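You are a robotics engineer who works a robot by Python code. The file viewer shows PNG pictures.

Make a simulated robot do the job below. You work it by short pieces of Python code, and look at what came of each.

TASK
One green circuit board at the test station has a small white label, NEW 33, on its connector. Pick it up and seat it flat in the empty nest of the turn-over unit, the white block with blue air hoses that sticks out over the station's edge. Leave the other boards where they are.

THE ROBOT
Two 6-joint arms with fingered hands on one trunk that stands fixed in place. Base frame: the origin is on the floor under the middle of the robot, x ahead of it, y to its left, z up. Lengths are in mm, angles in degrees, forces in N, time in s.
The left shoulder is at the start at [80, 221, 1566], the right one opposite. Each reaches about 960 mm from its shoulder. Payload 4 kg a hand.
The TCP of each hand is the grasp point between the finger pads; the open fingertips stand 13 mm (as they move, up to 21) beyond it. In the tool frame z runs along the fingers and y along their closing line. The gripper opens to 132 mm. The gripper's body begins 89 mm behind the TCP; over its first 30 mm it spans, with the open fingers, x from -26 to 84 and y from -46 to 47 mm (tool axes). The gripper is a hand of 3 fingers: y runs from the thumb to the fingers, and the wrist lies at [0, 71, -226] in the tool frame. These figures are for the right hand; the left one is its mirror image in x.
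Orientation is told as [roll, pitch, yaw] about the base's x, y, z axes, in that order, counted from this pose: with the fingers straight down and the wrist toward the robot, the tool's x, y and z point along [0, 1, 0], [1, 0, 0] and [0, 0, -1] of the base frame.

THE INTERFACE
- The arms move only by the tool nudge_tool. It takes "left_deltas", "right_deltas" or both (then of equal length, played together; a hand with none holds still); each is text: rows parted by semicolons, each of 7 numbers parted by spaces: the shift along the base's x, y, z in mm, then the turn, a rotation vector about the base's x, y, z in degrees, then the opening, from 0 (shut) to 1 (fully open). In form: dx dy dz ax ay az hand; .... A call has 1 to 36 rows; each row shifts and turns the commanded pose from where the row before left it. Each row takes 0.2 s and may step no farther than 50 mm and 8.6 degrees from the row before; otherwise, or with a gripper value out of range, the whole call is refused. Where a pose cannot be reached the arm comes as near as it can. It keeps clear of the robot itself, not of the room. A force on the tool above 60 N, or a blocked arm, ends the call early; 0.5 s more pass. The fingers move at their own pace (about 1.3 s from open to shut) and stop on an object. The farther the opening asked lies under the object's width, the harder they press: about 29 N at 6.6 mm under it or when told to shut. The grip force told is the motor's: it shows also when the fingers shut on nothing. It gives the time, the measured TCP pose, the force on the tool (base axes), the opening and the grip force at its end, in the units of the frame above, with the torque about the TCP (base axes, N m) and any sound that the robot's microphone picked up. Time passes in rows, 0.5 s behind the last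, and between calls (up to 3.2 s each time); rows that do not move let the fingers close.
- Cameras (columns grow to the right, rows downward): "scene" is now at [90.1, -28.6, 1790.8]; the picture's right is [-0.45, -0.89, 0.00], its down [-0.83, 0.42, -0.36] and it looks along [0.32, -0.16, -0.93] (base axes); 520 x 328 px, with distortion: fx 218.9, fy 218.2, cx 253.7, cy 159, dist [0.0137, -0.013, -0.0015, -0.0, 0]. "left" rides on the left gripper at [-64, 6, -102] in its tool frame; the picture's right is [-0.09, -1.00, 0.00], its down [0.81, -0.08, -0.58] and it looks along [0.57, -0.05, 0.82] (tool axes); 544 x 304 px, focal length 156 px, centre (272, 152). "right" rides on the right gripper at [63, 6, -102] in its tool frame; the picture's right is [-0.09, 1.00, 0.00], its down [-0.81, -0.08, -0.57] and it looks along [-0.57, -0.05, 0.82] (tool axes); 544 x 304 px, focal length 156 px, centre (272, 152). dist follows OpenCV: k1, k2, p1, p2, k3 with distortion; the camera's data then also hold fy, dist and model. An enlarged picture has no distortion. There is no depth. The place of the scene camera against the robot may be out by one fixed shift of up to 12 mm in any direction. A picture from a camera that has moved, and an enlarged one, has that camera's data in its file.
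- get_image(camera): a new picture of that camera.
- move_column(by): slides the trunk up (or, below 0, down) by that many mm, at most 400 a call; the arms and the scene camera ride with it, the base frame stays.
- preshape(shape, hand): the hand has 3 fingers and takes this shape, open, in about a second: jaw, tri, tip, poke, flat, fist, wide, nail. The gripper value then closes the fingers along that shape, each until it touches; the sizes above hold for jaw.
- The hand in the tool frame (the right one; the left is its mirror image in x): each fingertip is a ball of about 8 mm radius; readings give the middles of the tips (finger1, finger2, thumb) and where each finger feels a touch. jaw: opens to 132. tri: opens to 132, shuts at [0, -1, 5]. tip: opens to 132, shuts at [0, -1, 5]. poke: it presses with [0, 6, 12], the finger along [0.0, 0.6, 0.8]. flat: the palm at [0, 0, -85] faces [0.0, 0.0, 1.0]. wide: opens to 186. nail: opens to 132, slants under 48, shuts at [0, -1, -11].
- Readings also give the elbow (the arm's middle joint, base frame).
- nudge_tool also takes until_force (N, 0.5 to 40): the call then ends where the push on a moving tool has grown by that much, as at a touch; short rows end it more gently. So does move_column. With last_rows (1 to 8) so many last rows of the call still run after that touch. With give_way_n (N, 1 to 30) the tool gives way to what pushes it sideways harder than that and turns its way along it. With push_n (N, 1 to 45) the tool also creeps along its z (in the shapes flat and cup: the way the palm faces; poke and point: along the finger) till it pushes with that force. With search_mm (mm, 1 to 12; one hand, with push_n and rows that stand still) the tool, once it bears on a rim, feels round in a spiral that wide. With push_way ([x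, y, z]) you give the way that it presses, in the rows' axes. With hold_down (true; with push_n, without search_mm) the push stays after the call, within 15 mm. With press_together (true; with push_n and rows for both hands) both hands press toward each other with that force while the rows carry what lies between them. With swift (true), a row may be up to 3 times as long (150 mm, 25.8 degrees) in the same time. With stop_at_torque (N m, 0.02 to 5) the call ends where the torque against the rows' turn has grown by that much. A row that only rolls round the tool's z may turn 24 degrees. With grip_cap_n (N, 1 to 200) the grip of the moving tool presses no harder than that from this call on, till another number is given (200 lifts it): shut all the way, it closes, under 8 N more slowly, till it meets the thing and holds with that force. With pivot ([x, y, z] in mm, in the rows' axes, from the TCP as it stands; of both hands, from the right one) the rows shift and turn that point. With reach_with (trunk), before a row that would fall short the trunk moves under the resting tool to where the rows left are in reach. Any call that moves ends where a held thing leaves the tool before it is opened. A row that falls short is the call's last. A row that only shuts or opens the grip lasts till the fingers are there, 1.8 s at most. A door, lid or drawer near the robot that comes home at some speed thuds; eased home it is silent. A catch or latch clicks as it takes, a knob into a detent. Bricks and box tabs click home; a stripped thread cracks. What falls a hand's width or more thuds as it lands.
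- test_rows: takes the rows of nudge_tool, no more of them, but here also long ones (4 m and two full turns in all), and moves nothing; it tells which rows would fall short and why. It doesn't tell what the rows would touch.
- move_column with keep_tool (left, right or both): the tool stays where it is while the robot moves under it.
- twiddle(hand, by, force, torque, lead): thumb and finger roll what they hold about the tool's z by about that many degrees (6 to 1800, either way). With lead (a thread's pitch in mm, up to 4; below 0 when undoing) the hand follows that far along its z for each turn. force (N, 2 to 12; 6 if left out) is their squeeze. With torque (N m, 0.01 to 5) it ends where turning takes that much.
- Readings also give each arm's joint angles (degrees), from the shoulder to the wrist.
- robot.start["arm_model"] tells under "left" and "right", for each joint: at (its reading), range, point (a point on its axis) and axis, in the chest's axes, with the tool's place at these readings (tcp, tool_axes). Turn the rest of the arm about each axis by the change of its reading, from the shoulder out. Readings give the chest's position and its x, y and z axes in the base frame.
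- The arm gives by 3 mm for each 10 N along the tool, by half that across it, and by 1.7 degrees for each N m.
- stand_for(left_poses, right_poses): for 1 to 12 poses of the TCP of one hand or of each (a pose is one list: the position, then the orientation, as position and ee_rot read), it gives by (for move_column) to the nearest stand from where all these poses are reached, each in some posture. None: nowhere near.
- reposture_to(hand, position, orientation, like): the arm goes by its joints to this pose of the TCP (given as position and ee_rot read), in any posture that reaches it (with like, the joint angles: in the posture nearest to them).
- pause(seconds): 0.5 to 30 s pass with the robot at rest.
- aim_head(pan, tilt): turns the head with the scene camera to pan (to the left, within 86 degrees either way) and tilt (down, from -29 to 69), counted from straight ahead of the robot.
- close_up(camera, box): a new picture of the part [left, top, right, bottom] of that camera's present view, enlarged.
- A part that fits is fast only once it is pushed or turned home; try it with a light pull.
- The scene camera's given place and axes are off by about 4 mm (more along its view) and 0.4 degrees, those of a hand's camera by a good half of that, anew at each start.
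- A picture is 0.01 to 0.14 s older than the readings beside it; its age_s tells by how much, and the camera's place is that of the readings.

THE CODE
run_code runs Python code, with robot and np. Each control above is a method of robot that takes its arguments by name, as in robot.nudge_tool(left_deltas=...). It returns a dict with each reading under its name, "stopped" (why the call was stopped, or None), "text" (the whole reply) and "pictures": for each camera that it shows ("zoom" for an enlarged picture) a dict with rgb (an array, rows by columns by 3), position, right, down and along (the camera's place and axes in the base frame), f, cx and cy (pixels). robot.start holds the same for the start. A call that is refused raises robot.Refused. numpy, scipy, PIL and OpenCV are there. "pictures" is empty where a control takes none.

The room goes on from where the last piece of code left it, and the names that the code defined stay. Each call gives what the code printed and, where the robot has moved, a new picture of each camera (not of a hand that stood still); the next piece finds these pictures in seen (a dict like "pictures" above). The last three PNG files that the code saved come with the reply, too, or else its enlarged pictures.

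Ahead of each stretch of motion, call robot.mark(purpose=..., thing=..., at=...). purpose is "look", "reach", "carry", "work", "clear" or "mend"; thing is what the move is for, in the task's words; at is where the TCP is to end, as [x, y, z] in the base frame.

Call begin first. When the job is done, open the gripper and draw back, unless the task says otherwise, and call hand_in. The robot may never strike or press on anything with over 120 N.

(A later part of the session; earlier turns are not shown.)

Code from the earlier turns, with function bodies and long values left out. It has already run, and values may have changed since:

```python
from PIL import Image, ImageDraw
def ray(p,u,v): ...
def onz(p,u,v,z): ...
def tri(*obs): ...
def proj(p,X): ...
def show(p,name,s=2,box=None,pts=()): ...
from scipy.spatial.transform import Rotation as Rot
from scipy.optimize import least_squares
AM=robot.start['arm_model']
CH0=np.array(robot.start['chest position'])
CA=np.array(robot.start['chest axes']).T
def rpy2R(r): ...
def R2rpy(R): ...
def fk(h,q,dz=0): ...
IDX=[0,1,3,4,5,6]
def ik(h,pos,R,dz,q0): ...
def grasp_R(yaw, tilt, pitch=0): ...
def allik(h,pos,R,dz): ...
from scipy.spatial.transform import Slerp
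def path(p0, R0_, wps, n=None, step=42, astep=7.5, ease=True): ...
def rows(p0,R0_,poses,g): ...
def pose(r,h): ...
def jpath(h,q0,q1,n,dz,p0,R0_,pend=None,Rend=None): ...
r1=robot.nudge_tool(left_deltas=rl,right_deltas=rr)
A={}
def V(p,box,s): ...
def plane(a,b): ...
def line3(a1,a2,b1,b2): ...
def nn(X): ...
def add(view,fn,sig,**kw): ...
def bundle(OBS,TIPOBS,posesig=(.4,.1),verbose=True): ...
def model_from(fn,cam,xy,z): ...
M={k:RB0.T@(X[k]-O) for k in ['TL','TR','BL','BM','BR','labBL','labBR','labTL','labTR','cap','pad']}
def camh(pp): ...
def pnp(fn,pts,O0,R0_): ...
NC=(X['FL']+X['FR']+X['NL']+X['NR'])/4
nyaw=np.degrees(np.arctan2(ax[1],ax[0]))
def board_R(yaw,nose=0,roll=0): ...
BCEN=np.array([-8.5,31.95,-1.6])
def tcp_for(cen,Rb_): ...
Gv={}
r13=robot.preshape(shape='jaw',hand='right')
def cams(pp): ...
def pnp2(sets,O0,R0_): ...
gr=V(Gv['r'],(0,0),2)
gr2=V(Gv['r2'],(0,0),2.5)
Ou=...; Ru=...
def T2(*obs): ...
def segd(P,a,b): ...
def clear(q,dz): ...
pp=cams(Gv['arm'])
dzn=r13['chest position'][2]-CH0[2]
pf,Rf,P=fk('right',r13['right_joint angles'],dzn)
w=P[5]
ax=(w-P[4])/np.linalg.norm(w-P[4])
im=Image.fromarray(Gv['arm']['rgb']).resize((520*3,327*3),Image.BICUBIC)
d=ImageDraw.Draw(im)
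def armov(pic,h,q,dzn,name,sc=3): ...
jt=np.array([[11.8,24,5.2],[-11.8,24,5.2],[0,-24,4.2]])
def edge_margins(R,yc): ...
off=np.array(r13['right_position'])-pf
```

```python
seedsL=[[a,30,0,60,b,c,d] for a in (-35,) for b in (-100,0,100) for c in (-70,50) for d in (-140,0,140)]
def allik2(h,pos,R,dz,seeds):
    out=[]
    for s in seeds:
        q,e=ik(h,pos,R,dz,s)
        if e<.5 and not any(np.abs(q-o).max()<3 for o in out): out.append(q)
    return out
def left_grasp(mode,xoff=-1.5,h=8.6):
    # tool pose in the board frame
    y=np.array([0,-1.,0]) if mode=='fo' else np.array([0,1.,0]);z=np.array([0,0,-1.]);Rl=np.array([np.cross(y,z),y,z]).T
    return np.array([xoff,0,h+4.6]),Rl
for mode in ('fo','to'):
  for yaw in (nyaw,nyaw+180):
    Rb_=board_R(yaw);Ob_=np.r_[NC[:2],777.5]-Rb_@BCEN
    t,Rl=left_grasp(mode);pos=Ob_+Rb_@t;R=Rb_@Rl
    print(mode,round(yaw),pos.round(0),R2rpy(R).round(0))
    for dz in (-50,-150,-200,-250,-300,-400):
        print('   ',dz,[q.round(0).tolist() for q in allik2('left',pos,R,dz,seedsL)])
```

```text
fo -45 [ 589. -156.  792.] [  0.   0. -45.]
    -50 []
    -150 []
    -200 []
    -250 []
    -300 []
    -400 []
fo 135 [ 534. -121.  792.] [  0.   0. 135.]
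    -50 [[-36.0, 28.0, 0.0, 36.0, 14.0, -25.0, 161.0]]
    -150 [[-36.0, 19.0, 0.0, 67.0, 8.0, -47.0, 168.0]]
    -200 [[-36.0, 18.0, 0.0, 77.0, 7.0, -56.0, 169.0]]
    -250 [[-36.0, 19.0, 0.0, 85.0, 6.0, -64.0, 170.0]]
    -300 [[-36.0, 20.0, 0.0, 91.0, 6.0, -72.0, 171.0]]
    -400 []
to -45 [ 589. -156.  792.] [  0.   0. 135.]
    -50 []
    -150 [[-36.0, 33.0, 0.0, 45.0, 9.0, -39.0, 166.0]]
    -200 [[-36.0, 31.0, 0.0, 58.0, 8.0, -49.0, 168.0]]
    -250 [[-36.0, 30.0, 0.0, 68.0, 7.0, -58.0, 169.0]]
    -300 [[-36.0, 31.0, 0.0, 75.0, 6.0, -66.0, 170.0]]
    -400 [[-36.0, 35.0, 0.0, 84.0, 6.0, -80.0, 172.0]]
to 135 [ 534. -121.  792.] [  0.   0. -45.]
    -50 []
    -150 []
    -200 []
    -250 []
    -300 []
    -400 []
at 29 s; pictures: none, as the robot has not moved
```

```python
def rod(a,t):
    K=np.array([[0,-a[2],a[1]],[a[2],0,-a[0]],[-a[1],a[0],0]]);return np.eye(3)+np.sin(t)*K+(1-np.cos(t))*K@K
PRE={h:[(np.array(AM[h]['point'][i]),np.array(AM[h]['axis'][i])/max(np.linalg.norm(AM[h]['axis'][i]),1e-9),AM[h]['at'][i]) for i in range(7)] for h in AM}
TA={h:Rot.from_matrix(np.array(AM[h]['tool_axes']).T).as_matrix() for h in AM};CAo=Rot.from_matrix(CA).as_matrix()
def fk(h,q,dz=0):
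    R=np.eye(3);t=np.zeros(3);P=[]
    for i,(p,a,at) in enumerate(PRE[h]):
        P.append(R@p+t)
        if i==2: continue
        Ri=rod(a,np.radians(q[i]-at));t=R@(p-Ri@p)+t;R=R@Ri
    c=CH0+[0,0,dz]
    return CAo@(R@np.array(AM[h]['tcp'])+t)+c,CAo@R@TA[h],[CAo@p+c for p in P]
RU=grasp_R(-162.4,0,0);GU,mg=edge_margins(RU,6.5);print(GU,mg)
OtR=RU.T@(Ou-GU);RtR=RU.T@Ru
qRp=np.array([-3,65,0,17,13,-44,159.]);qLk=np.array(r13['left_joint angles']);qLn=np.array([-36,22,0,55,10,-36,165.])
def ex(x): q=np.zeros(7);q[IDX]=x;return q
def hand_over(mode,dz,seed,Pw=(560,20,980)):
    tl,Rl=left_grasp(mode)
    lo=np.array([-90,-40,35,-150,-100,-160]);hi=np.array([90,110,130,150,100,160])
    W=np.array([1,1,1,.6,.6,.5])
    def f(x):
        qr,ql=ex(x[:6]),ex(x[6:]);pr,Rr,Pr=fk('right',qr,dz);pl,Rl_,Pl=fk('left',ql,dz)
        Ob_=pr+Rr@OtR;Rb_=Rr@RtR
        return np.r_[(pl-Ob_-Rb_@tl)*3,300*(Rl_-Rb_@Rl).ravel(),W*(x[:6]-qRp[IDX])*.3,W*(x[6:]-qLk[IDX])*.2,W*(x[6:]-qLn[IDX])*.3,(Ob_-Pw)*[.2,.1,.2],max(0,930-Pr[5][2]),max(0,930-Pl[5][2]),max(0,900-Pr[3][2])]
    s=least_squares(f,np.clip(seed,np.r_[lo,lo]+1,np.r_[hi,hi]-1),bounds=(np.r_[lo,lo],np.r_[hi,hi]),max_nfev=50)
    return s
rng=np.random.default_rng(0);res=[]
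import time;t0=time.time()
for i in range(40):
    seed=np.r_[rng.uniform([-20,0,50,-120,-90,-100],[30,60,110,120,90,160]),rng.uniform([-30,0,50,-120,-90,-100],[30,60,110,120,90,160])]
    s=hand_over('fo',-150,seed);res.append((s.cost,s.x))
    if time.time()-t0>60: break
res.sort(key=lambda a:a[0]);shown=[]
for c,x in res:
    if any(np.abs(x-y).max()<10 for y in shown): continue
    shown.append(x)
    pr,Rr,Pr=fk('right',ex(x[:6]),-150);pl,Rl_,Pl=fk('left',ex(x[6:]),-150)
    print(round(c),'R',x[:6].round(0),'L',x[6:].round(0),'P',pr.round(0),'zR',Rr[:,2].round(2),'xR',Rr[:,0].round(2),'wr',Pr[5].round(0),'wl',Pl[5].round(0))
    if len(shown)>7: break
```

```text
[ 838.32374416 -157.80212352  616.5       ] [4.0, 1.4, 2.6]
842 R [  0.  30.  35. 113. -78. 160.] L [  3.   8.  76. 120. -80.  75.] P [ 583.    4. 1001.] zR [-0.34  0.89  0.31] xR [-0.08  0.3  -0.95] wr [ 592. -221.  929.] wl [503. 243. 976.]
1060 R [ -5.  26.  42. -87.  66.  51.] L [  6.  14.  85.  75. -61. 160.] P [622.  47. 991.] zR [0.09 0.84 0.53] xR [-0.92  0.27 -0.29] wr [ 576. -176.  928.] wl [ 550.  273. 1079.]
1331 R [-41.  29.  35.  53.  93.  36.] L [ -44.   57.   35.  -31. -100.  160.] P [ 569.  -68. 1042.] zR [ 0.2  -0.91  0.37] xR [-0.53  0.22  0.82] wr [467. 112. 927.] wl [ 563. -253. 1215.]
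1472 R [ -4.  27.  57.  50. -83. -95.] L [  7.  10.  67. 105. -51. 160.] P [612.  44. 950.] zR [-0.03  1.   -0.01] xR [-1.   -0.03 -0.04] wr [ 616. -181. 1022.] wl [502. 272. 938.]
1559 R [ -4.  34.  35. -93. 100.  26.] L [-19. -23. 123.  55.  -0. 160.] P [ 510.   15. 1035.] zR [-0.61  0.63  0.48] xR [-0.72 -0.18 -0.67] wr [ 623. -181.  966.] wl [ 297.  148. 1075.]
1614 R [  -8.   45.   35.   33. -100.  -90.] L [  2.   1.  76. -73.  32.   3.] P [615.  46. 962.] zR [-0.3   0.92 -0.26] xR [-0.93 -0.21  0.31] wr [ 699. -138. 1085.] wl [448. 235. 929.]
1630 R [  -2.   42.   35. -141.  100.   76.] L [ -6.  -4.  86. -73.  18.  -6.] P [597.   3. 961.] zR [-0.35  0.93 -0.1 ] xR [-0.93 -0.33  0.19] wr [ 686. -196. 1053.] wl [419. 183. 951.]
1671 R [  -7.   38.   47.   37. -100.  -80.] L [  6.   6.  71. -80.  43.   7.] P [614.  50. 957.] zR [-0.17  0.96 -0.24] xR [-0.94 -0.08  0.32] wr [ 673. -146. 1075.] wl [476. 261. 929.]
at 29 s; pictures: none, as the robot has not moved
```

```python
xh=res[0][1];qRh,qLh=ex(xh[:6]),ex(xh[6:])
pR,RR=pose(r13,'right');pL,RL=pose(r13,'left')
n=30
PR=jpath('right',r13['right_joint angles'],qRh,n,dzn,pR,RR,fk('right',qRh,dzn)[0]);PL=jpath('left',qLk,qLh,n,dzn,pL,RL,fk('left',qLh,dzn)[0])
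print(robot.test_rows(left_deltas=rows(pL,RL,PL,.2),right_deltas=rows(pR,RR,PR,.26))['text'])
HU=GU+[0,0,30]
PP=path(pR,RR,[(HU+[0,-10,45],Slerp([0,1],Rot.from_matrix([RR,RU]))(.8).as_matrix()),(HU,RU)],step=25,astep=6)
rr=rows(pR,RR,PP,np.interp(np.arange(len(PP)),[0,len(PP)-4],[.95,.42]))
print(len(PP),robot.test_rows(right_deltas=rr)['text'])
q=r13['right_joint angles']
for p_,R_ in PP:
    q,e=ik('right',p_-off,R_,dzn,q);c=clear(q,dzn);print(p_.round(0),q.round(0),round(e,1),{k:c[k][0] for k in ('tower','barFR','FR')})
```

```text
every row is in reach
left fingertips at the last pose, as now bent (base frame): [[590.0, 35.0, 579.0], [567.0, 27.0, 578.0], [585.0, 1.0, 724.0]]
right fingertips at the last pose, as now bent (base frame): [[516.0, -8.0, 645.0], [518.0, -15.0, 668.0], [647.0, 34.0, 660.0]]
12 every row is in reach
right fingertips at the last pose, as now bent (base frame): [[779.0, -189.0, 640.0], [771.0, -166.0, 639.0], [906.0, -136.0, 642.0]]
[ 857. -271.  751.] [  7.  69.   0.  29.  34. -77.  98.] 0.0 {'tower': 164, 'barFR': 214, 'FR': 191}
[ 855. -261.  745.] [  6.  67.   0.  31.  33. -75. 103.] 0.0 {'tower': 152, 'barFR': 202, 'FR': 180}
[ 853. -248.  737.] [  5.  65.   0.  34.  31. -73. 110.] 0.0 {'tower': 139, 'barFR': 188, 'FR': 167}
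[ 850. -235.  730.] [  4.  64.   0.  35.  29. -71. 116.] 0.0 {'tower': 128, 'barFR': 175, 'FR': 156}
[ 848. -221.  722.] [  3.  63.   0.  37.  27. -69. 122.] 0.0 {'tower': 118, 'barFR': 162, 'FR': 147}
[ 846. -208.  715.] [  1.  62.   0.  37.  25. -66. 129.] 0.0 {'tower': 109, 'barFR': 149, 'FR': 138}
[ 843. -195.  707.] [  0.  61.   0.  38.  22. -64. 135.] 0.0 {'tower': 100, 'barFR': 137, 'FR': 130}
[ 841. -182.  700.] [ -1.  60.   0.  38.  20. -62. 142.] 0.0 {'tower': 93, 'barFR': 125, 'FR': 124}
[ 839. -169.  692.] [ -2.  60.   0.  37.  17. -60. 149.] 0.0 {'tower': 87, 'barFR': 114, 'FR': 119}
[ 838. -164.  672.] [ -3.  60.   0.  33.  15. -56. 155.] 0.0 {'tower': 85, 'barFR': 101, 'FR': 113}
[ 838. -160.  655.] [ -3.  62.   0.  28.  13. -51. 159.] 0.0 {'tower': 85, 'barFR': 91, 'FR': 110}
[ 838. -158.  646.] [ -3.  63.   0.  24.  12. -49. 161.] 0.0 {'tower': 88, 'barFR': 87, 'FR': 110}
at 29 s; pictures: scene
```

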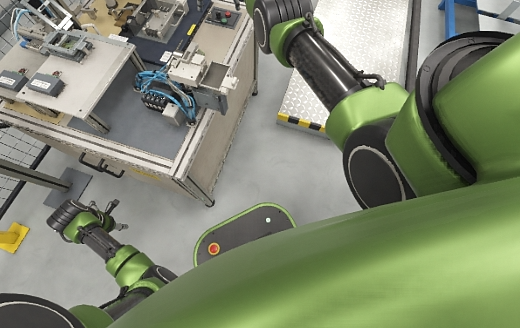

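```python
robot.mark(purpose='mend',thing='green circuit board NEW 33',at=HU.round(1).tolist())
r14=robot.nudge_tool(right_deltas=rr)
print(r14['text'])
H={}
H['r']=robot.close_up(camera='right',box=[195,85,355,215])['pictures']['zoom']
show(H['r'],'hr.png',3)
H['s']=robot.close_up(camera='scene',box=[170,0,330,130])['pictures']['zoom']
show(H['s'],'hs.png',2)
```

```text
t: 31.5
left_position: [431.6, 425.5, 421.7]
left_ee_rot: [-0.1, -28.9, 29.7]
left_wrist_force: [-0.3, 0.1, 0.9]
left_wrist_torque: [0.0, -0.02, -0.03]
left_opening: 132.1
left_finger_force: 0.0
left_shape: jaw
left_fingertips: [[-12.1, 74.5, 4.4], [12.4, 73.9, 5.1], [-0.1, -74.6, 4.5]]
left_joint angles: [30.3, -3.2, 0.0, 93.1, 0.0, -100.9, -0.5]
left_elbow: [92.8, 228.9, 691.6]
right_position: [837.6, -158.5, 647.5]
right_ee_rot: [0.1, 0.0, -162.2]
right_wrist_force: [0.1, 1.1, -0.5]
right_wrist_torque: [0.0, 0.03, -0.03]
right_opening: 54.5
right_finger_force: 0.0
right_shape: jaw
right_fingertips: [[12.8, 35.8, 5.5], [-12.0, 35.5, 5.8], [0.2, -36.3, 3.7]]
right_joint angles: [-3.4, 61.9, 0.0, 26.0, 12.0, -49.2, 160.9]
right_elbow: [430.9, -199.2, 925.9]
right joints allow a turn about the tool's z of: [0.0, -10.0]
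trunk travel left (down, up): [-322.0, 518.0]
chest position: [3.2, 2.2, 1070.1]
chest axes: [[1.0, 0.0, -0.003], [0.0, 1.0, -0.0005], [0.003, 0.0005, 1.0]]
head pan, tilt: [-27.0, 68.8]
at 31 s; pictures: scene, right, hr.png, hs.png
```

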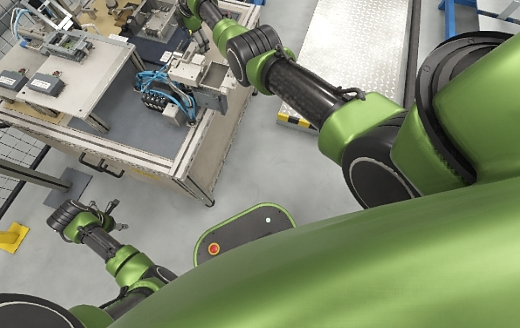

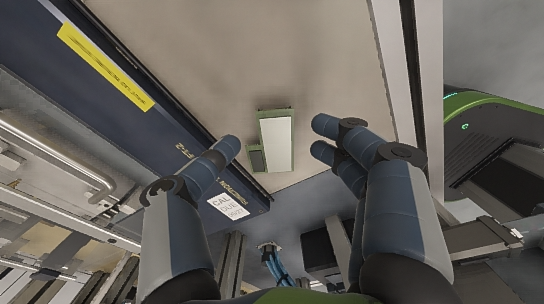

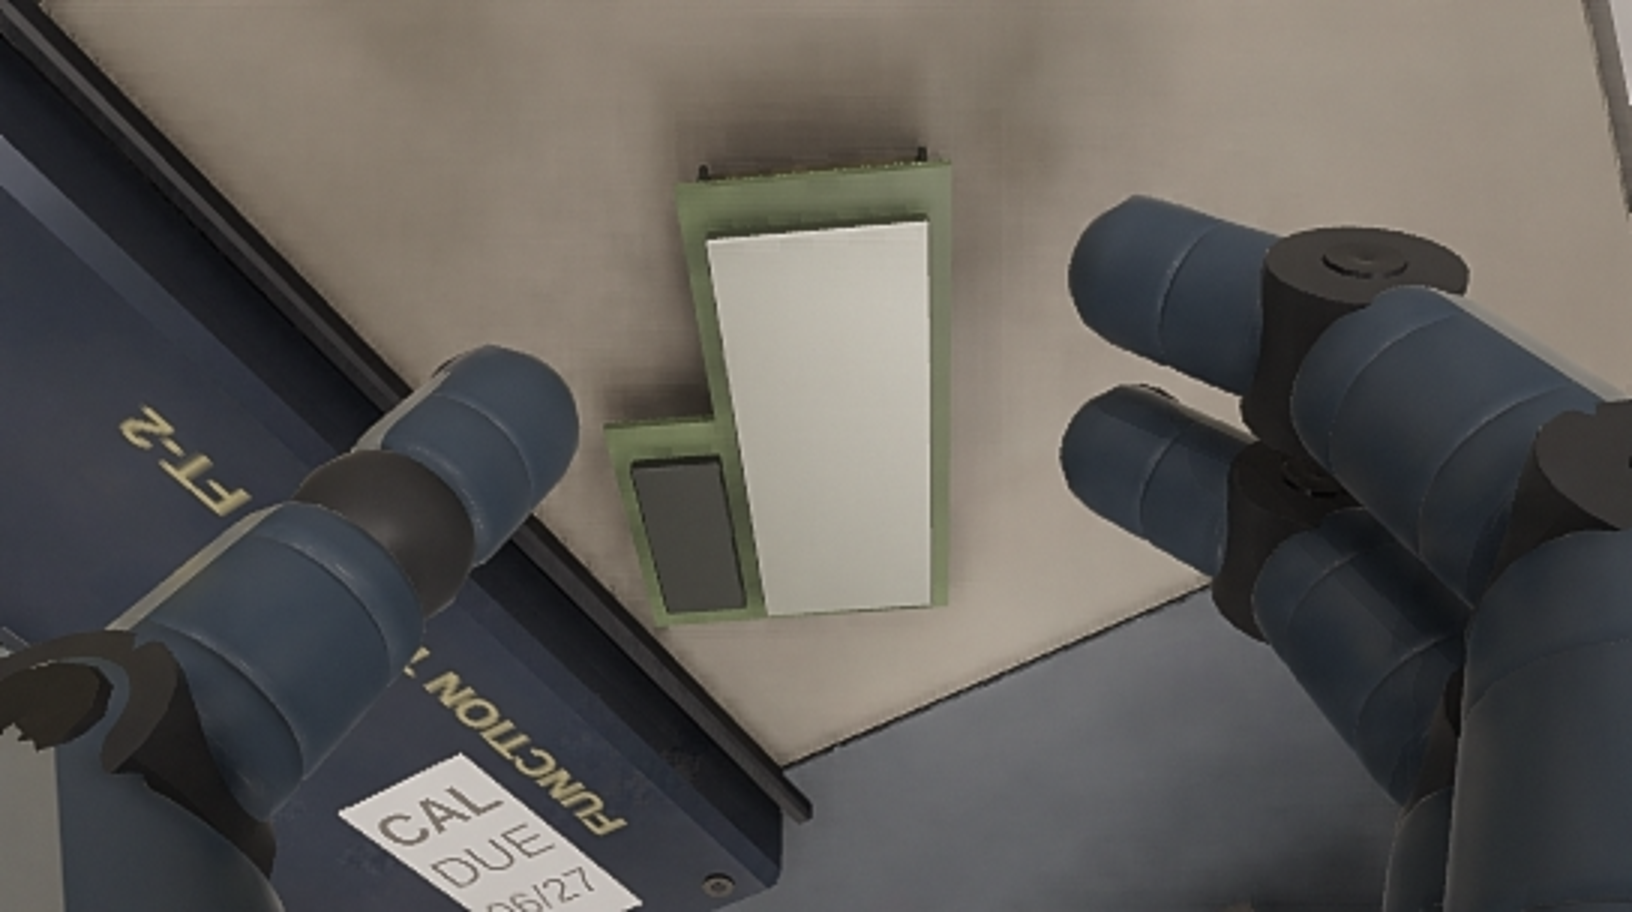

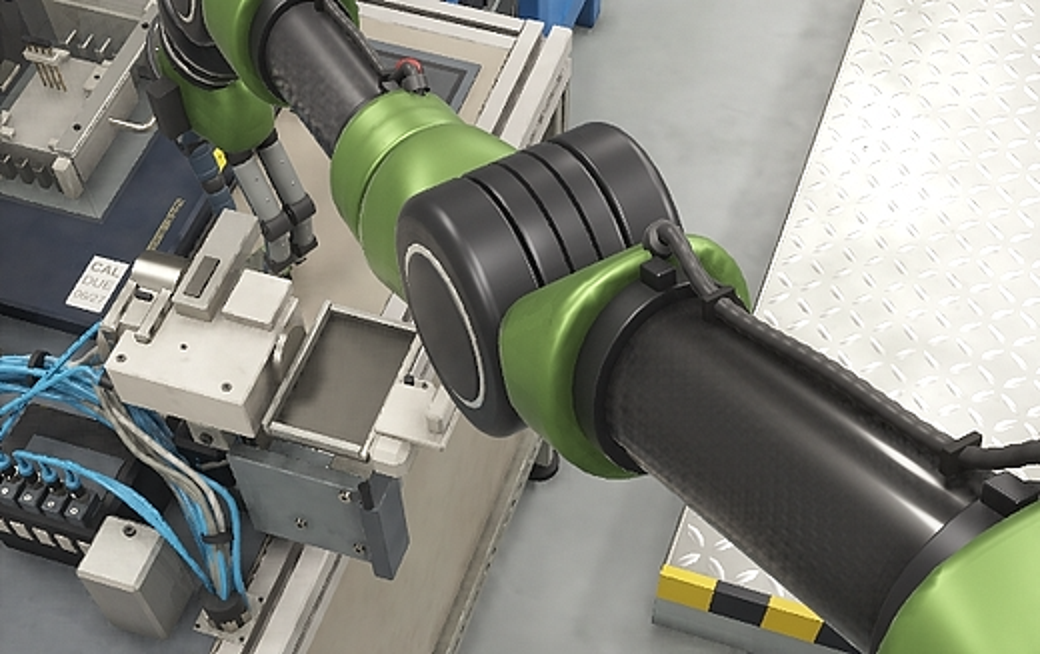

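```python
hr=V(H['r'],(0,0),3)
Ou,Ru=pnp2([(camh,hr,dict(BR_=(677,184),TR_=(952,163),TL_=(947,605),BL_=(658,626),BM_=(604,428),notch_=(716,421)),1),(camh,gr2,dict(BR_=(709,163),TR_=(867,299),TL_=(584,558)),.5),(camh,gr,dict(BR_=(567,165),BM_=(406,213),BL_=(299,330),notch_=(466,262)),.5)],Ou,Ru)
pnp2([(camh,hr,dict(BR_=(677,184),TR_=(952,163),TL_=(947,605),BL_=(658,626),BM_=(604,428),notch_=(716,421)),1)],Ou,Ru)
for k in ['TL_','BL_','labBL','labTL','cap','c2']: print(k,(Ou+Ru@M[k]).round(1))
p,R=pose(r14,'right')
for t in r14['right_fingertips']: print((Ru.T@(p+R@np.array(t)+[0,0,-31]-Ou)).round(1))
GU,mg=edge_margins(RU,6.5);print(GU,mg)
dzn=r14['chest position'][2]-CH0[2];off=p-fk('right',r14['right_joint angles'],dzn)[0]
for col in (-20,-24,-28):
    q,e=ik('right',GU-off,RU,dzn+col,r14['right_joint angles']);c=clear(q,dzn+col);print(col,q.round(0),round(e,1),{k:c[k][0] for k in ('tower','barFR','FR')})
```

```text
rms 1.9 O [ 838.7 -165.2  611.7] nose up -5.9 top edge up -0.9 yaw -72.5
rms 0.51 O [ 838.4 -166.6  613.1] nose up -6.6 top edge up -0.7 yaw -72.5
TL_ [ 799.9 -100.2  605.4]
BL_ [849.3 -84.6 606.2]
labBL [ 850.9 -156.8  600.4]
labTL [ 824.  -165.3  600.3]
cap [ 816.2 -115.3  602.5]
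c2 [ 828.2 -100.3  601.6]
[34.8 -6.2  0.8]
[34.6 18.5 -1.5]
[-37.3   6.5  -1.2]
[ 836.70421199 -158.93278898  616.5       ] [1.4, -1.1, -0.1]
-20 [ -3.  63.   0.  21.  13. -46. 160.] 0.0 {'tower': 69, 'barFR': 69, 'FR': 87}
-24 [ -3.  63.   0.  23.  12. -48. 161.] 0.0 {'tower': 63, 'barFR': 67, 'FR': 83}
-28 [ -3.  62.   0.  25.  12. -49. 161.] 0.0 {'tower': 58, 'barFR': 66, 'FR': 79}
at 31 s; pictures: none, as the robot has not moved
```

```python
robot.mark(purpose='mend',thing='green circuit board NEW 33',at=[836.5,-160,616])
r15=robot.move_column(by=-20,until_force=5)
print(r15['stopped'],r15['right_position'],r15['right_elbow'],r15['right_wrist_force'],r15['right_joint angles'])
if r15['stopped'] is None:
    rr='; '.join(['-0.6 -0.8 -3 0 0 0 0.42']*2+['0 0 -1 0 0 0 0.42']*10)
    t=robot.test_rows(right_deltas=rr)['text'];print(t)
    r16=robot.nudge_tool(right_deltas=rr,until_force=2.5)
    print(r16['text'])
H['r2']=robot.close_up(camera='right',box=[195,85,355,215])['pictures']['zoom']
show(H['r2'],'hr2.png',3)
```

```text
None [838.4, -157.3, 628.3] [430.5, -195.9, 912.3] [0.4, -0.3, -0.8] [-3.5, 62.3, 0.0, 24.8, 12.1, -48.2, 160.7]
every row is in reach
right fingertips at the last pose, as now bent (base frame): [[807.0, -181.0, 607.0], [800.0, -159.0, 607.0], [872.0, -148.0, 608.0]]
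t: 36.2
left_position: [432.6, 424.5, 402.0]
left_ee_rot: [-0.1, -28.9, 29.7]
left_wrist_force: [0.8, 1.3, 0.4]
left_wrist_torque: [-0.01, -0.01, -0.02]
left_opening: 132.1
left_finger_force: 0.1
left_shape: jaw
left_fingertips: [[-12.1, 74.5, 4.4], [12.4, 73.9, 5.1], [-0.1, -74.6, 4.5]]
left_joint angles: [30.2, -3.2, 0.0, 93.2, 0.0, -101.0, -0.4]
left_elbow: [97.4, 231.6, 673.2]
right_position: [838.3, -158.8, 615.3]
right_ee_rot: [0.2, -0.1, -162.1]
right_wrist_force: [-0.7, 0.2, 1.8]
right_wrist_torque: [0.0, 0.01, 0.01]
right_opening: 55.1
right_finger_force: 0.0
right_shape: jaw
right_fingertips: [[10.5, 35.9, 4.9], [-12.0, 35.5, 5.8], [0.1, -37.0, 4.0]]
right_touch: [-, [-13.7, 35.4, 14.5], -]
right_joint angles: [-3.4, 63.0, 0.0, 21.5, 12.7, -45.9, 159.7]
right_elbow: [433.0, -198.0, 912.1]
right joints allow a turn about the tool's z of: [0.0, 0.0]
trunk travel left (down, up): [-302.0, 538.0]
chest position: [1.7, 0.4, 1049.4]
chest axes: [[1.0, 0.0, -0.0028], [0.0, 1.0, -0.0004], [0.0028, 0.0004, 1.0]]
head pan, tilt: [-27.0, 68.8]
stopped in row 12 (right hand): the force on the tool changed by as much as was asked; the commanded pose now lies on the row's line, as far along as the tool got
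at 36 s; pictures: scene, right, left, hr2.png
```

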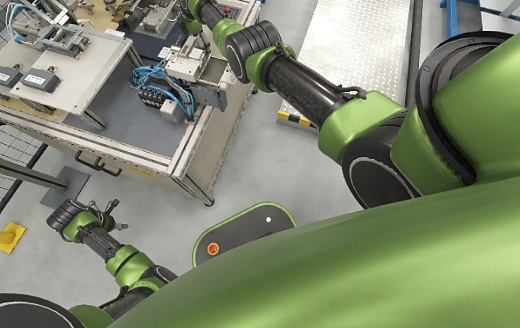

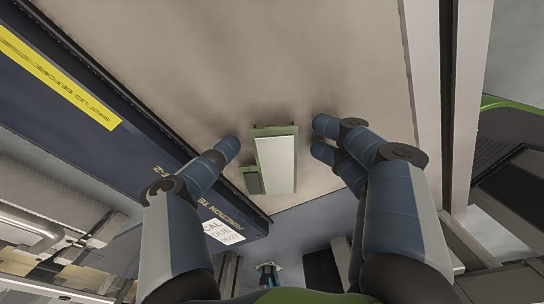

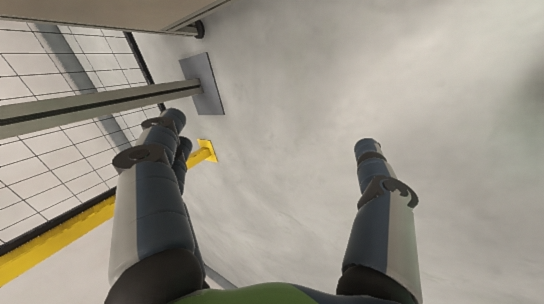

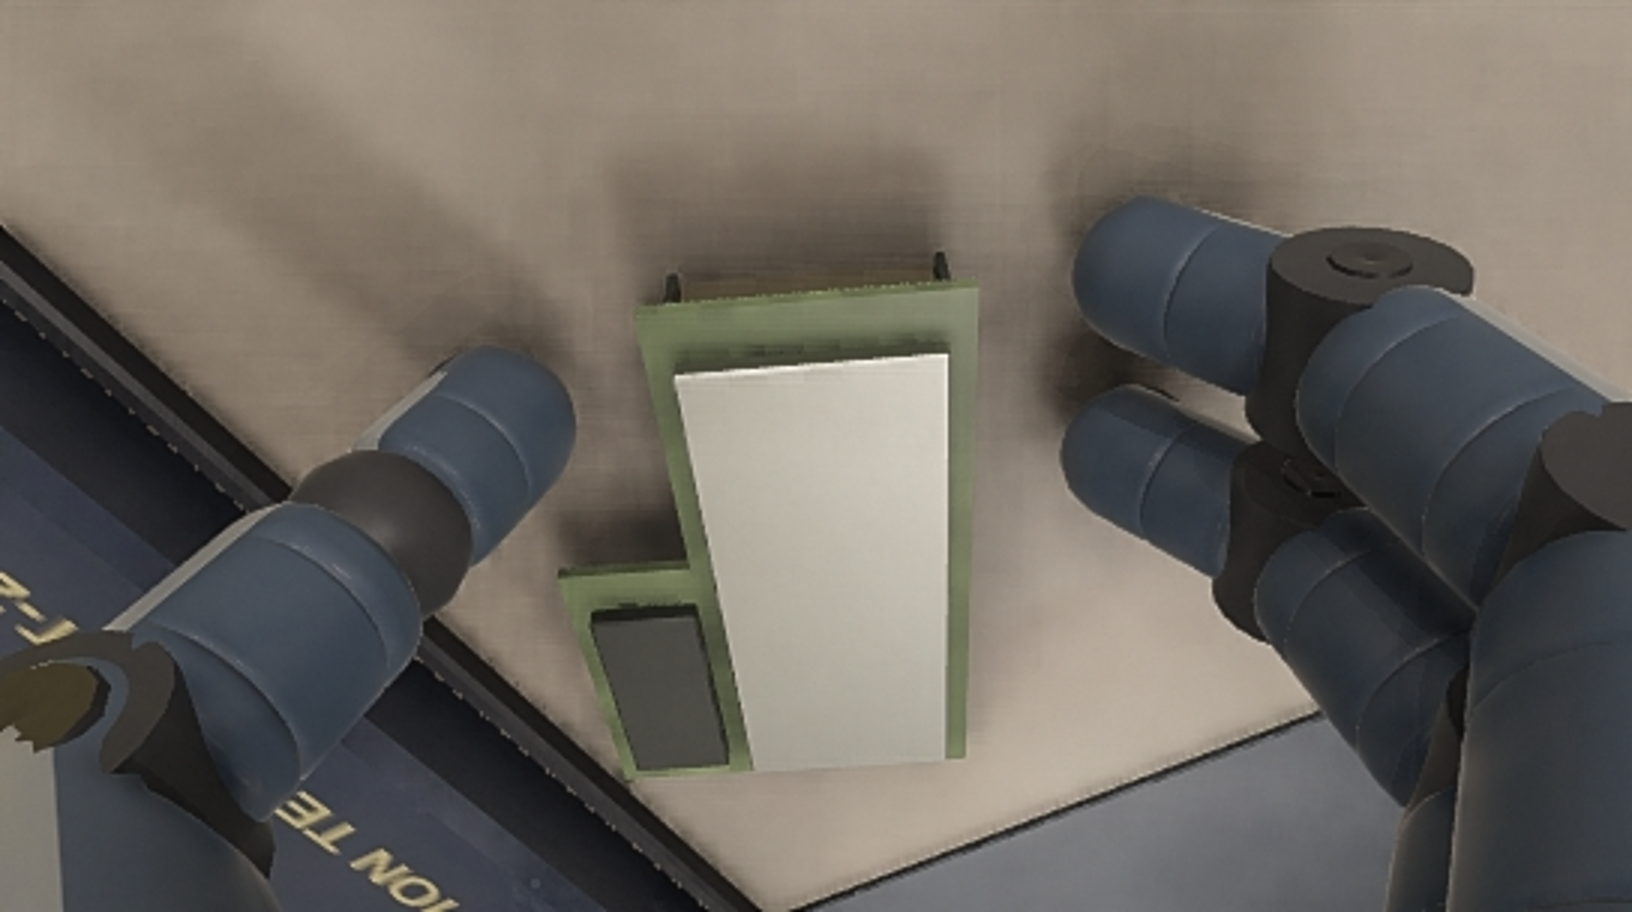

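```python
hr2=V(H['r2'],(0,0),3)
Ou,Ru=pnp2([(camh,hr2,dict(BR_=(636,318),TR_=(979,288),TL_=(965,757),BL_=(626,779),BM_=(558,577),notch_=(689,568)),1)],Ou,Ru)
p,R=pose(r16,'right')
for t in [[11.7,35.7,5.2],[-11.9,35.6,5.5],[0,-36.7,4]]: print((Ru.T@(p+R@np.array(t)-Ou)).round(1))
```

```text
rms 0.22 O [ 839.9 -165.2  613.3] nose up -7.4 top edge up -0.5 yaw -72.4
[35.2 -4.9  3.4]
[35.2 18.6  0.8]
[-37.1   6.9   1.5]
at 36 s; pictures: none, as the robot has not moved
```

```python
robot.mark(purpose='mend',thing='green circuit board NEW 33',at=[838,-159,626])
r17=robot.nudge_tool(right_deltas='0 0 0.3 0 0 0 0.42; 0 0 0 0 0 0 0; 0 0 0 0 0 0 0; 0 0 0 0 0 0 0',grip_cap_n=10)
def brief(r,h): print(r['stopped'],{k[len(h)+1:]:v for k,v in r.items() if k.startswith(h+'_') and k not in (h+'_shape',)})
brief(r17,'right')
H['r3']=robot.close_up(camera='right',box=[195,85,355,215])['pictures']['zoom']
show(H['r3'],'hr3.png',3)
if r17['right_opening']>28:
    r18=robot.nudge_tool(right_deltas='0 0 2 0 0 0 0; 0 0 4 0 0 0 0; 0 0 3 0 0 0 0; 0 0 1 0 0 0 0');brief(r18,'right')
    H['r4']=robot.close_up(camera='right',box=[195,85,355,215])['pictures']['zoom']
    show(H['r4'],'hr4.png',3)
```

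```text
None {'position': [836.3, -159.7, 615.8], 'ee_rot': [0.2, 0.0, -162.1], 'wrist_force': [0.5, 0.0, 0.1], 'mean force': [0.01, 0.01, 0.72], 'wrist_torque': [0.0, -0.06, 0.0], 'opening': 28.0, 'finger_force': 9.6, 'fingertips': [[12.0, 22.4, 5.4], [-11.7, 21.3, 5.4], [0.1, -21.5, 3.4]], 'touch': [[10.7, 16.2, 5.1], [-11.3, 18.5, -2.2], [-0.4, -15.2, 2.4]], 'joint angles': [-3.4, 61.8, 0.0, 24.2, 12.4, -47.2, 160.1], 'elbow': [429.0, -201.2, 906.1]}
at 39 s; pictures: scene, right, hr3.png
```

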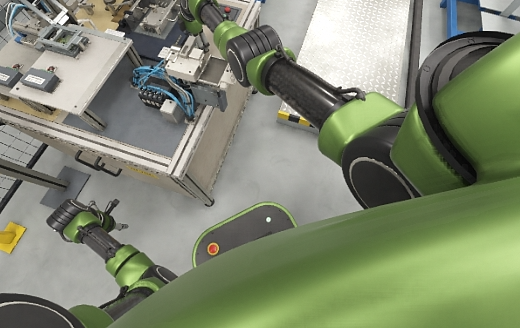

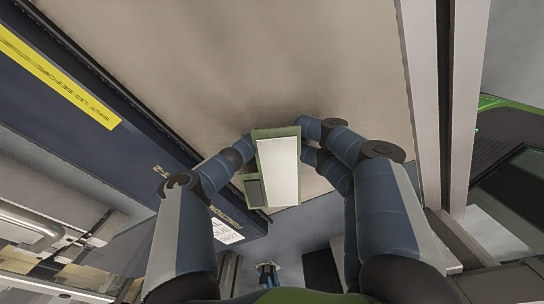

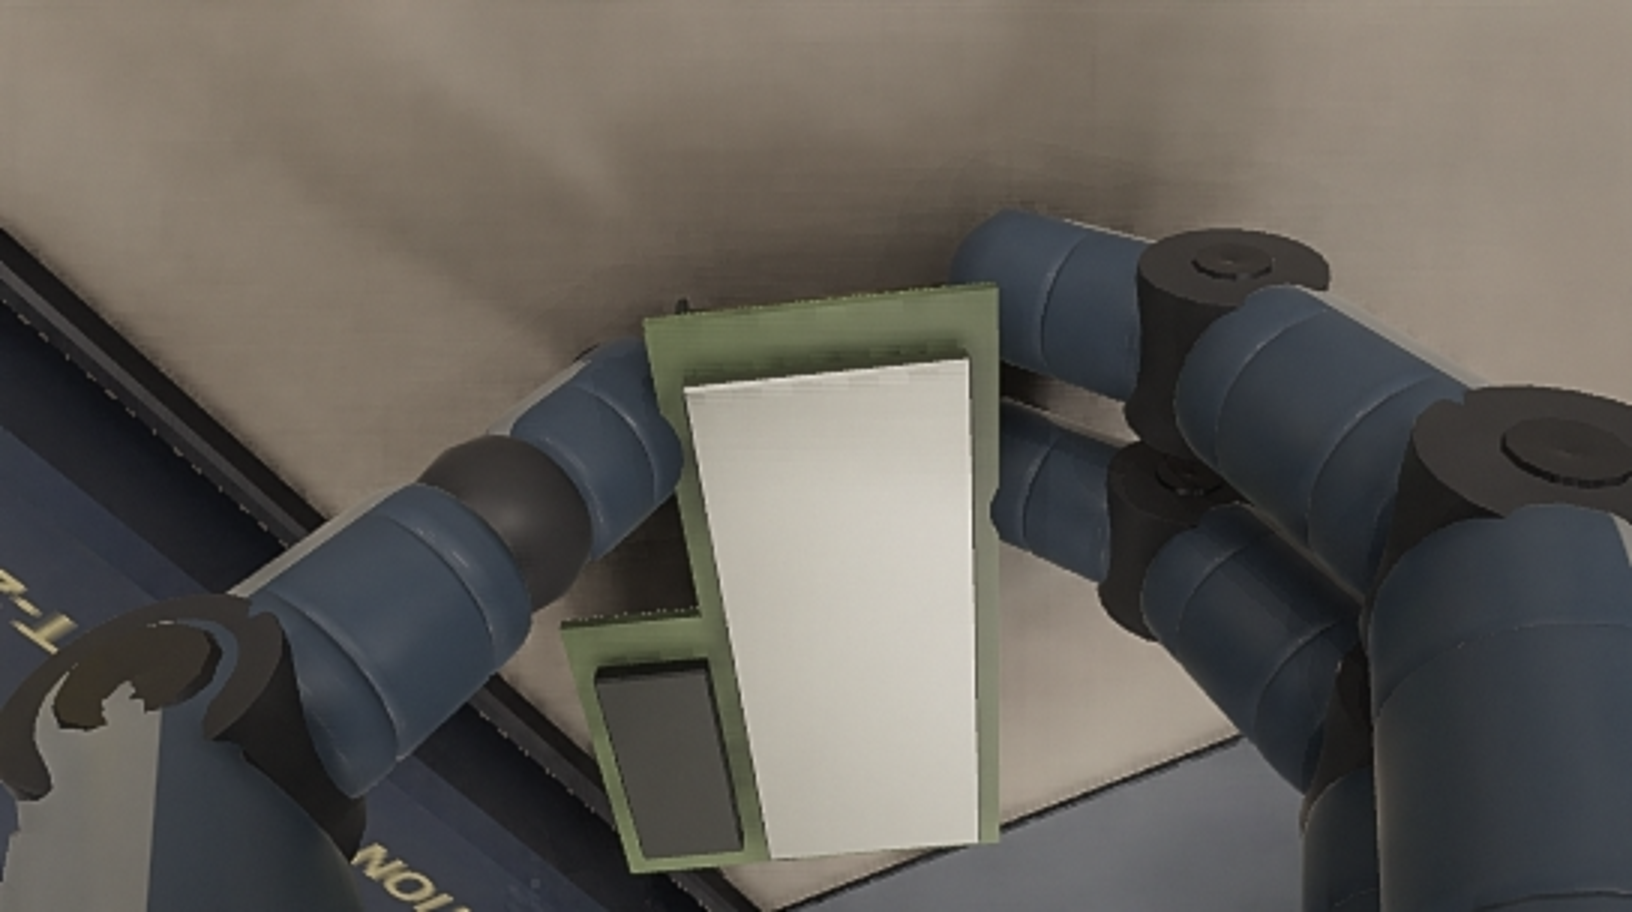

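```python
hr3=V(H['r3'],(0,0),3)
O3,R3=pnp2([(camh,hr3,dict(BR_=(644,323),TR_=(999,287),TL_=(998,842),BL_=(632,873),BM_=(562,629),notch_=(698,616)),1)],Ou,Ru)
p,R=pose(r17,'right')
for t in r17['right_fingertips']: print((R3.T@(p+R@np.array(t)-O3)).round(1))
robot.mark(purpose='mend',thing='green circuit board NEW 33',at=[837,-159,626])
r18=robot.nudge_tool(right_deltas='0 0 2 0 0 0 0; 0 0 4 0 0 0 0; 0 0 3 0 0 0 0; 0 0 1 0 0 0 0');brief(r18,'right')
H['r4']=robot.close_up(camera='right',box=[195,85,355,215])['pictures']['zoom']
r19=robot.pause(seconds=2);brief(r19,'right')
H['r5']=robot.close_up(camera='right',box=[195,85,355,215])['pictures']['zoom']
show(H['r4'],'hr4.png',3);show(H['r5'],'hr5.png',3)
```

```text
rms 0.38 O [ 835.9 -168.1  619.8] nose up 1.5 top edge up -1.5 yaw -71.5
[19.7 -4.2  8.7]
[18.4 19.5  9.5]
[-24.4   7.3   8.2]
None {'position': [836.8, -158.7, 624.6], 'ee_rot': [0.2, 0.1, -162.1], 'wrist_force': [0.2, -0.1, -0.1], 'wrist_torque': [0.0, 0.03, -0.04], 'opening': 28.0, 'finger_force': 9.8, 'fingertips': [[12.0, 22.4, 5.4], [-11.7, 21.3, 5.4], [0.1, -21.5, 3.4]], 'touch': [[11.2, 16.7, 4.2], [-11.0, 19.2, -1.8], [0.3, -15.0, 1.7]], 'joint angles': [-3.4, 60.9, 0.0, 27.5, 12.0, -49.6, 160.8], 'elbow': [426.1, -200.0, 902.2]}
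None {'position': [836.7, -158.8, 624.6], 'ee_rot': [0.2, 0.0, -162.1], 'wrist_force': [-0.5, 0.0, -0.5], 'mean force': [-0.12, 0.22, -0.26], 'wrist_torque': [-0.01, 0.01, 0.0], 'opening': 28.5, 'finger_force': 10.2, 'fingertips': [[12.0, 22.4, 5.4], [-11.8, 20.8, 3.9], [0.1, -21.5, 3.4]], 'touch': [[11.0, 16.1, 4.5], [-11.7, 18.1, -1.6], [-0.2, -14.9, 1.7]], 'joint angles': [-3.4, 61.0, 0.0, 27.4, 11.9, -49.6, 160.8], 'elbow': [425.4, -200.6, 901.0]}
at 42 s; pictures: scene, right, hr4.png, hr5.png
```

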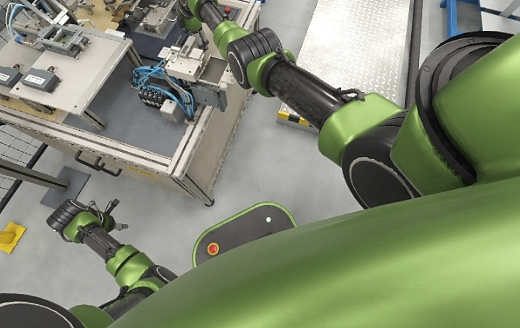

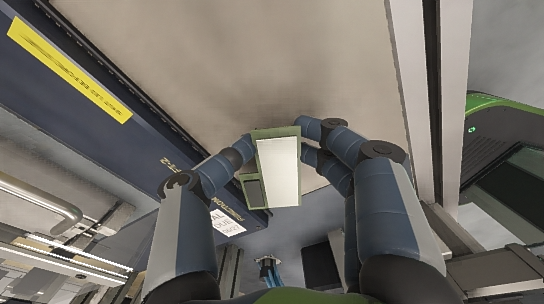

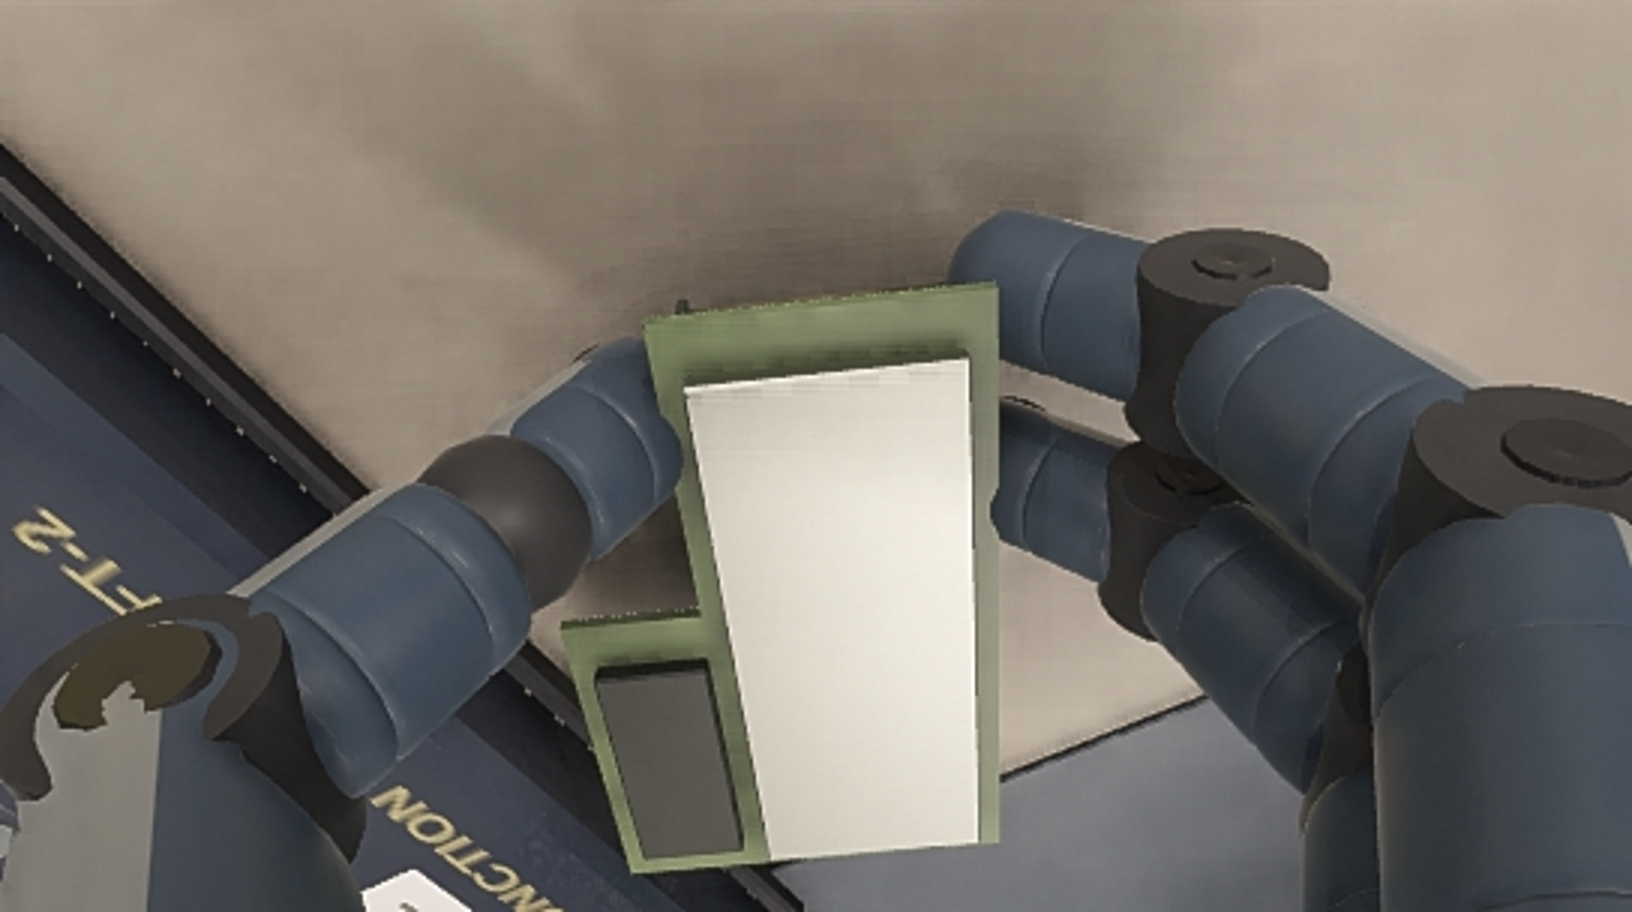

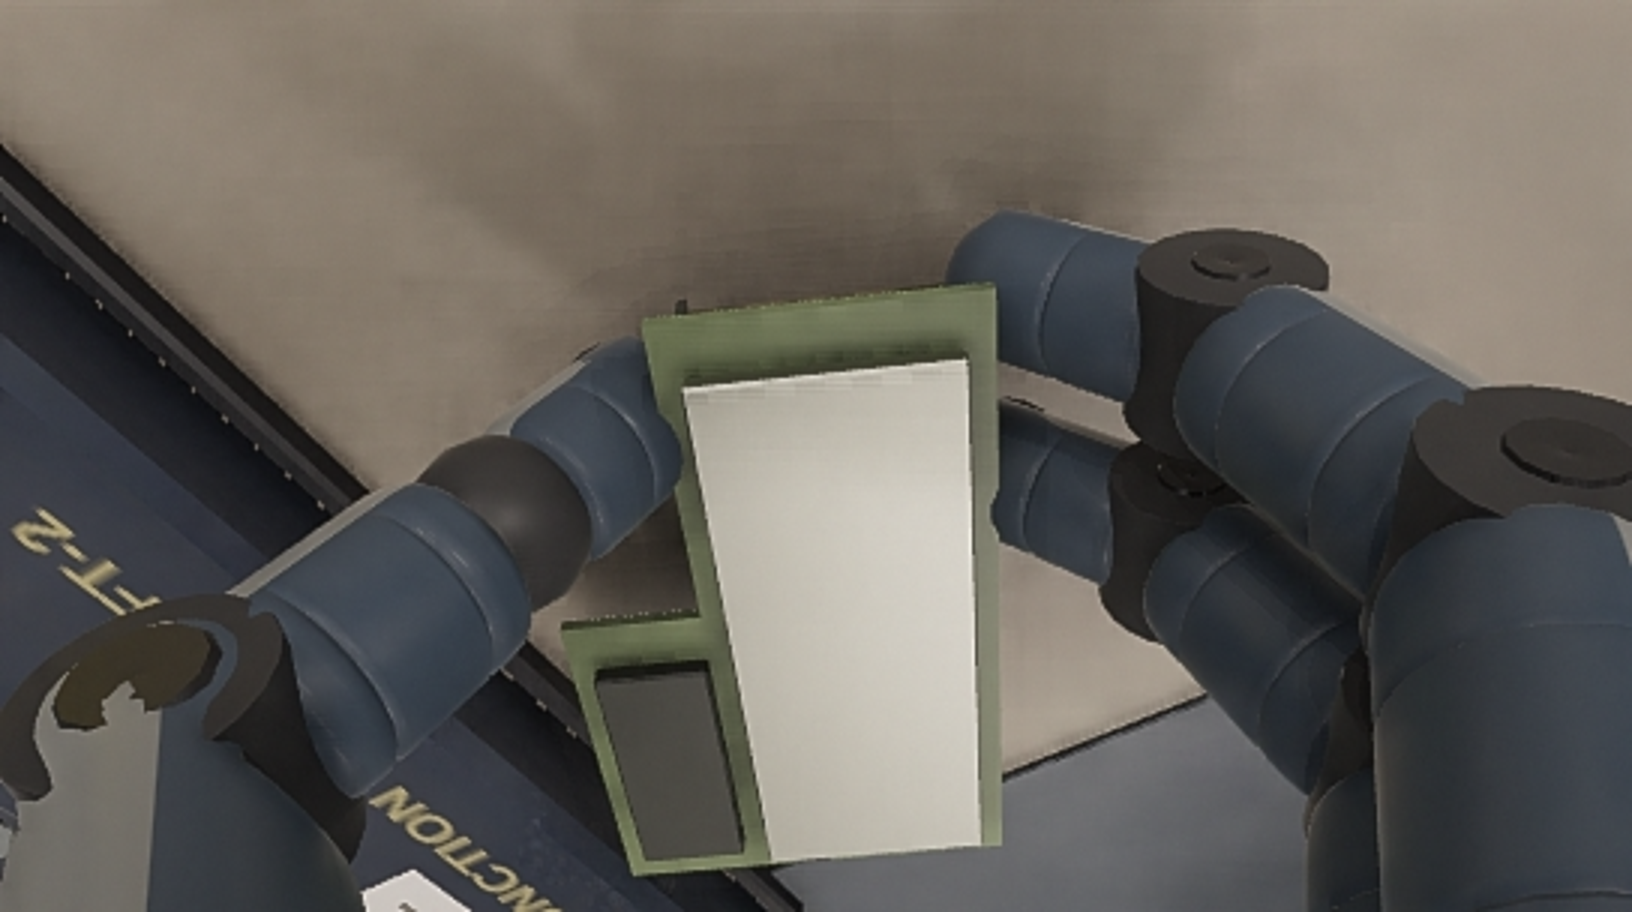

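```python
hr5=V(H['r5'],(0,0),3)
O5,R5=pnp2([(camh,hr5,dict(BR_=(642,323),TR_=(996,287),TL_=(1001,845),BL_=(634,875),BM_=(562,629),notch_=(698,616)),1)],O3,R3)
p,R=pose(r19,'right');OtR=R.T@(O5-p);RtR=R.T@R5
# thickness of the plate on the back
for fn,xy,Ob_,Rb_ in [(hr,(708,241),Ou,Ru)]: pass
print('plate corner',Ru.T@(T2((camh,hr2(676,378)),(camh,gr2(692,208)))[0]-Ou),Ru.T@(T2((camh,hr2(947,355)),(camh,gr2(823,318)))[0]-Ou))
def left_grasp(mode,xoff=-2.5,h=8.2,pitch=4.0):
    y=np.array([0,-1.,0]);z=np.array([0,0,-1.]);Rl=np.array([np.cross(y,z),y,z]).T@Rot.from_euler('x',-pitch,degrees=True).as_matrix()
    return np.array([xoff,0,h])-Rl@np.array([0,0,4.2]),Rl
t_,Rl=left_grasp('fo');print([(t_+Rl@np.array(k)).round(1) for k in ([11.8,13,5.2],[-11.8,13,5.2],[0,-13,3.2])])
DZ=-120
s=hand_over('fo',DZ,xh,Pw=(560,20,1000));xh=s.x;qRh,qLh=ex(xh[:6]),ex(xh[6:]);print(qRh.round(0),qLh.round(0))
pRh,RRh,_=fk('right',qRh,DZ);pLh,RLh,_=fk('left',qLh,DZ);print(pRh,pLh,RRh.round(2))
pLpre=pLh-35*RLh[:,2];qLpre,e=ik('left',pLpre,RLh,DZ,qLh);print(qLpre.round(0),e)
for h,qa,qb in (('right',np.array(r19['right_joint angles']),qRh),('left',np.array(r19['left_joint angles']),qLpre)):
    for s_ in np.linspace(0,1,9):
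        p_,R_,P=fk(h,qa+(qb-qa)*s_,DZ);cam_=p_+R_@np.array([84 if h=='right' else -84,6,-102])
        print(h,p_.round(0),'cam',cam_.round(0),'wrist',P[5].round(0),'z',R_[:,2].round(2))
```

```text
rms 0.31 O [ 836.4 -167.5  628.1] nose up 2.0 top edge up -1.1 yaw -71.2
plate corner [-15.09257901   1.3179716    1.04345651] [20.94497643 37.0352268  50.83896112]
[array([  9.3, -13. ,   8.1]), array([-14.3, -13. ,   8.1]), array([-2.5, 13. ,  8.3])]
[  1.  26.   0.  35. 117. -75. 160.] [  1.  10.   0.  81. 102. -77.  90.]
[ 579.8274158    -7.44081186 1012.1134451 ] [ 576.75026763    3.06160948 1008.60134005] [[-0.12 -0.97 -0.22]
 [ 0.36 -0.25  0.9 ]
 [-0.93  0.03  0.38]]
[  5.   9.   0.  85. 101. -81.  94.] 7.404972021729391e-12
right [ 835. -159. 1025.] cam [ 854. -240. 1128.] wrist [ 766. -179. 1251.] z [ 0.01 -0.   -1.  ]
right [ 792. -116.  983.] cam [ 822. -218. 1062.] wrist [ 751. -187. 1205.] z [-0.12  0.22 -0.97]
right [749. -75. 956.] cam [ 787. -192. 1007.] wrist [ 733. -194. 1160.] z [-0.22  0.43 -0.88]
right [709. -39. 945.] cam [ 749. -164.  963.] wrist [ 711. -201. 1117.] z [-0.3   0.61 -0.73]
right [673. -10. 946.] cam [ 711. -136.  931.] wrist [ 687. -207. 1076.] z [-0.35  0.77 -0.54]
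right [643.   9. 957.] cam [ 675. -111.  910.] wrist [ 659. -213. 1036.] z [-0.37  0.88 -0.32]
right [618.  16. 974.] cam [642. -91. 899.] wrist [ 629. -219.  998.] z [-0.35  0.94 -0.08]
right [597.  10. 993.] cam [613. -77. 895.] wrist [ 597. -224.  963.] z [-0.3   0.94  0.15]
right [ 580.   -7. 1012.] cam [587. -71. 896.] wrist [ 562. -228.  930.] z [-0.22  0.9   0.38]
left [432. 425. 800.] cam [435. 331. 893.] wrist [ 390.  402. 1032.] z [ 0.42  0.24 -0.87]
left [475. 387. 809.] cam [480. 307. 915.] wrist [ 409.  389. 1036.] z [ 0.49  0.18 -0.85]
left [512. 343. 822.] cam [519. 285. 941.] wrist [ 427.  375. 1040.] z [ 0.53  0.1  -0.84]
left [541. 294. 839.] cam [552. 264. 967.] wrist [ 444.  359. 1044.] z [ 0.54 -0.01 -0.84]
left [563. 241. 861.] cam [578. 244. 992.] wrist [ 461.  342. 1049.] z [ 0.53 -0.15 -0.84]
left [576. 185. 890.] cam [ 599.  223. 1014.] wrist [ 477.  323. 1054.] z [ 0.49 -0.31 -0.81]
left [581. 130. 926.] cam [ 615.  200. 1033.] wrist [ 491.  303. 1059.] z [ 0.42 -0.5  -0.75]
left [579.  77. 971.] cam [ 626.  174. 1050.] wrist [ 505.  282. 1064.] z [ 0.32 -0.69 -0.64]
left [ 570.   33. 1025.] cam [ 631.  143. 1066.] wrist [ 517.  259. 1070.] z [ 0.19 -0.86 -0.47]
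at 42 s; pictures: none, as the robot has not moved
```

```python
robot.mark(purpose='mend',thing='green circuit board NEW 33',at=[837,-159,1025])
r20=robot.nudge_tool(right_deltas='0 0 2 0 0 0 0; 0 0 2 0 0 0 0',grip_cap_n=6);brief(r20,'right')
H['r6']=robot.close_up(camera='right',box=[195,85,355,215])['pictures']['zoom']
show(H['r6'],'hr6.png',3)
```

```text
None {'position': [835.8, -160.2, 628.3], 'ee_rot': [0.2, 0.0, -162.1], 'wrist_force': [-0.1, 0.5, -0.8], 'wrist_torque': [-0.03, -0.01, 0.01], 'opening': 28.6, 'finger_force': 6.7, 'fingertips': [[12.0, 22.4, 5.4], [-11.8, 20.8, 3.9], [0.6, -23.0, 4.0]], 'touch': [[10.5, 16.2, 4.5], [-10.5, 19.4, -2.0], [-0.1, -16.1, 1.6]], 'joint angles': [-3.3, 60.3, 0.0, 29.5, 11.7, -51.0, 161.1], 'elbow': [424.7, -199.7, 893.6]}
at 43 s; pictures: scene, right, hr6.png
```

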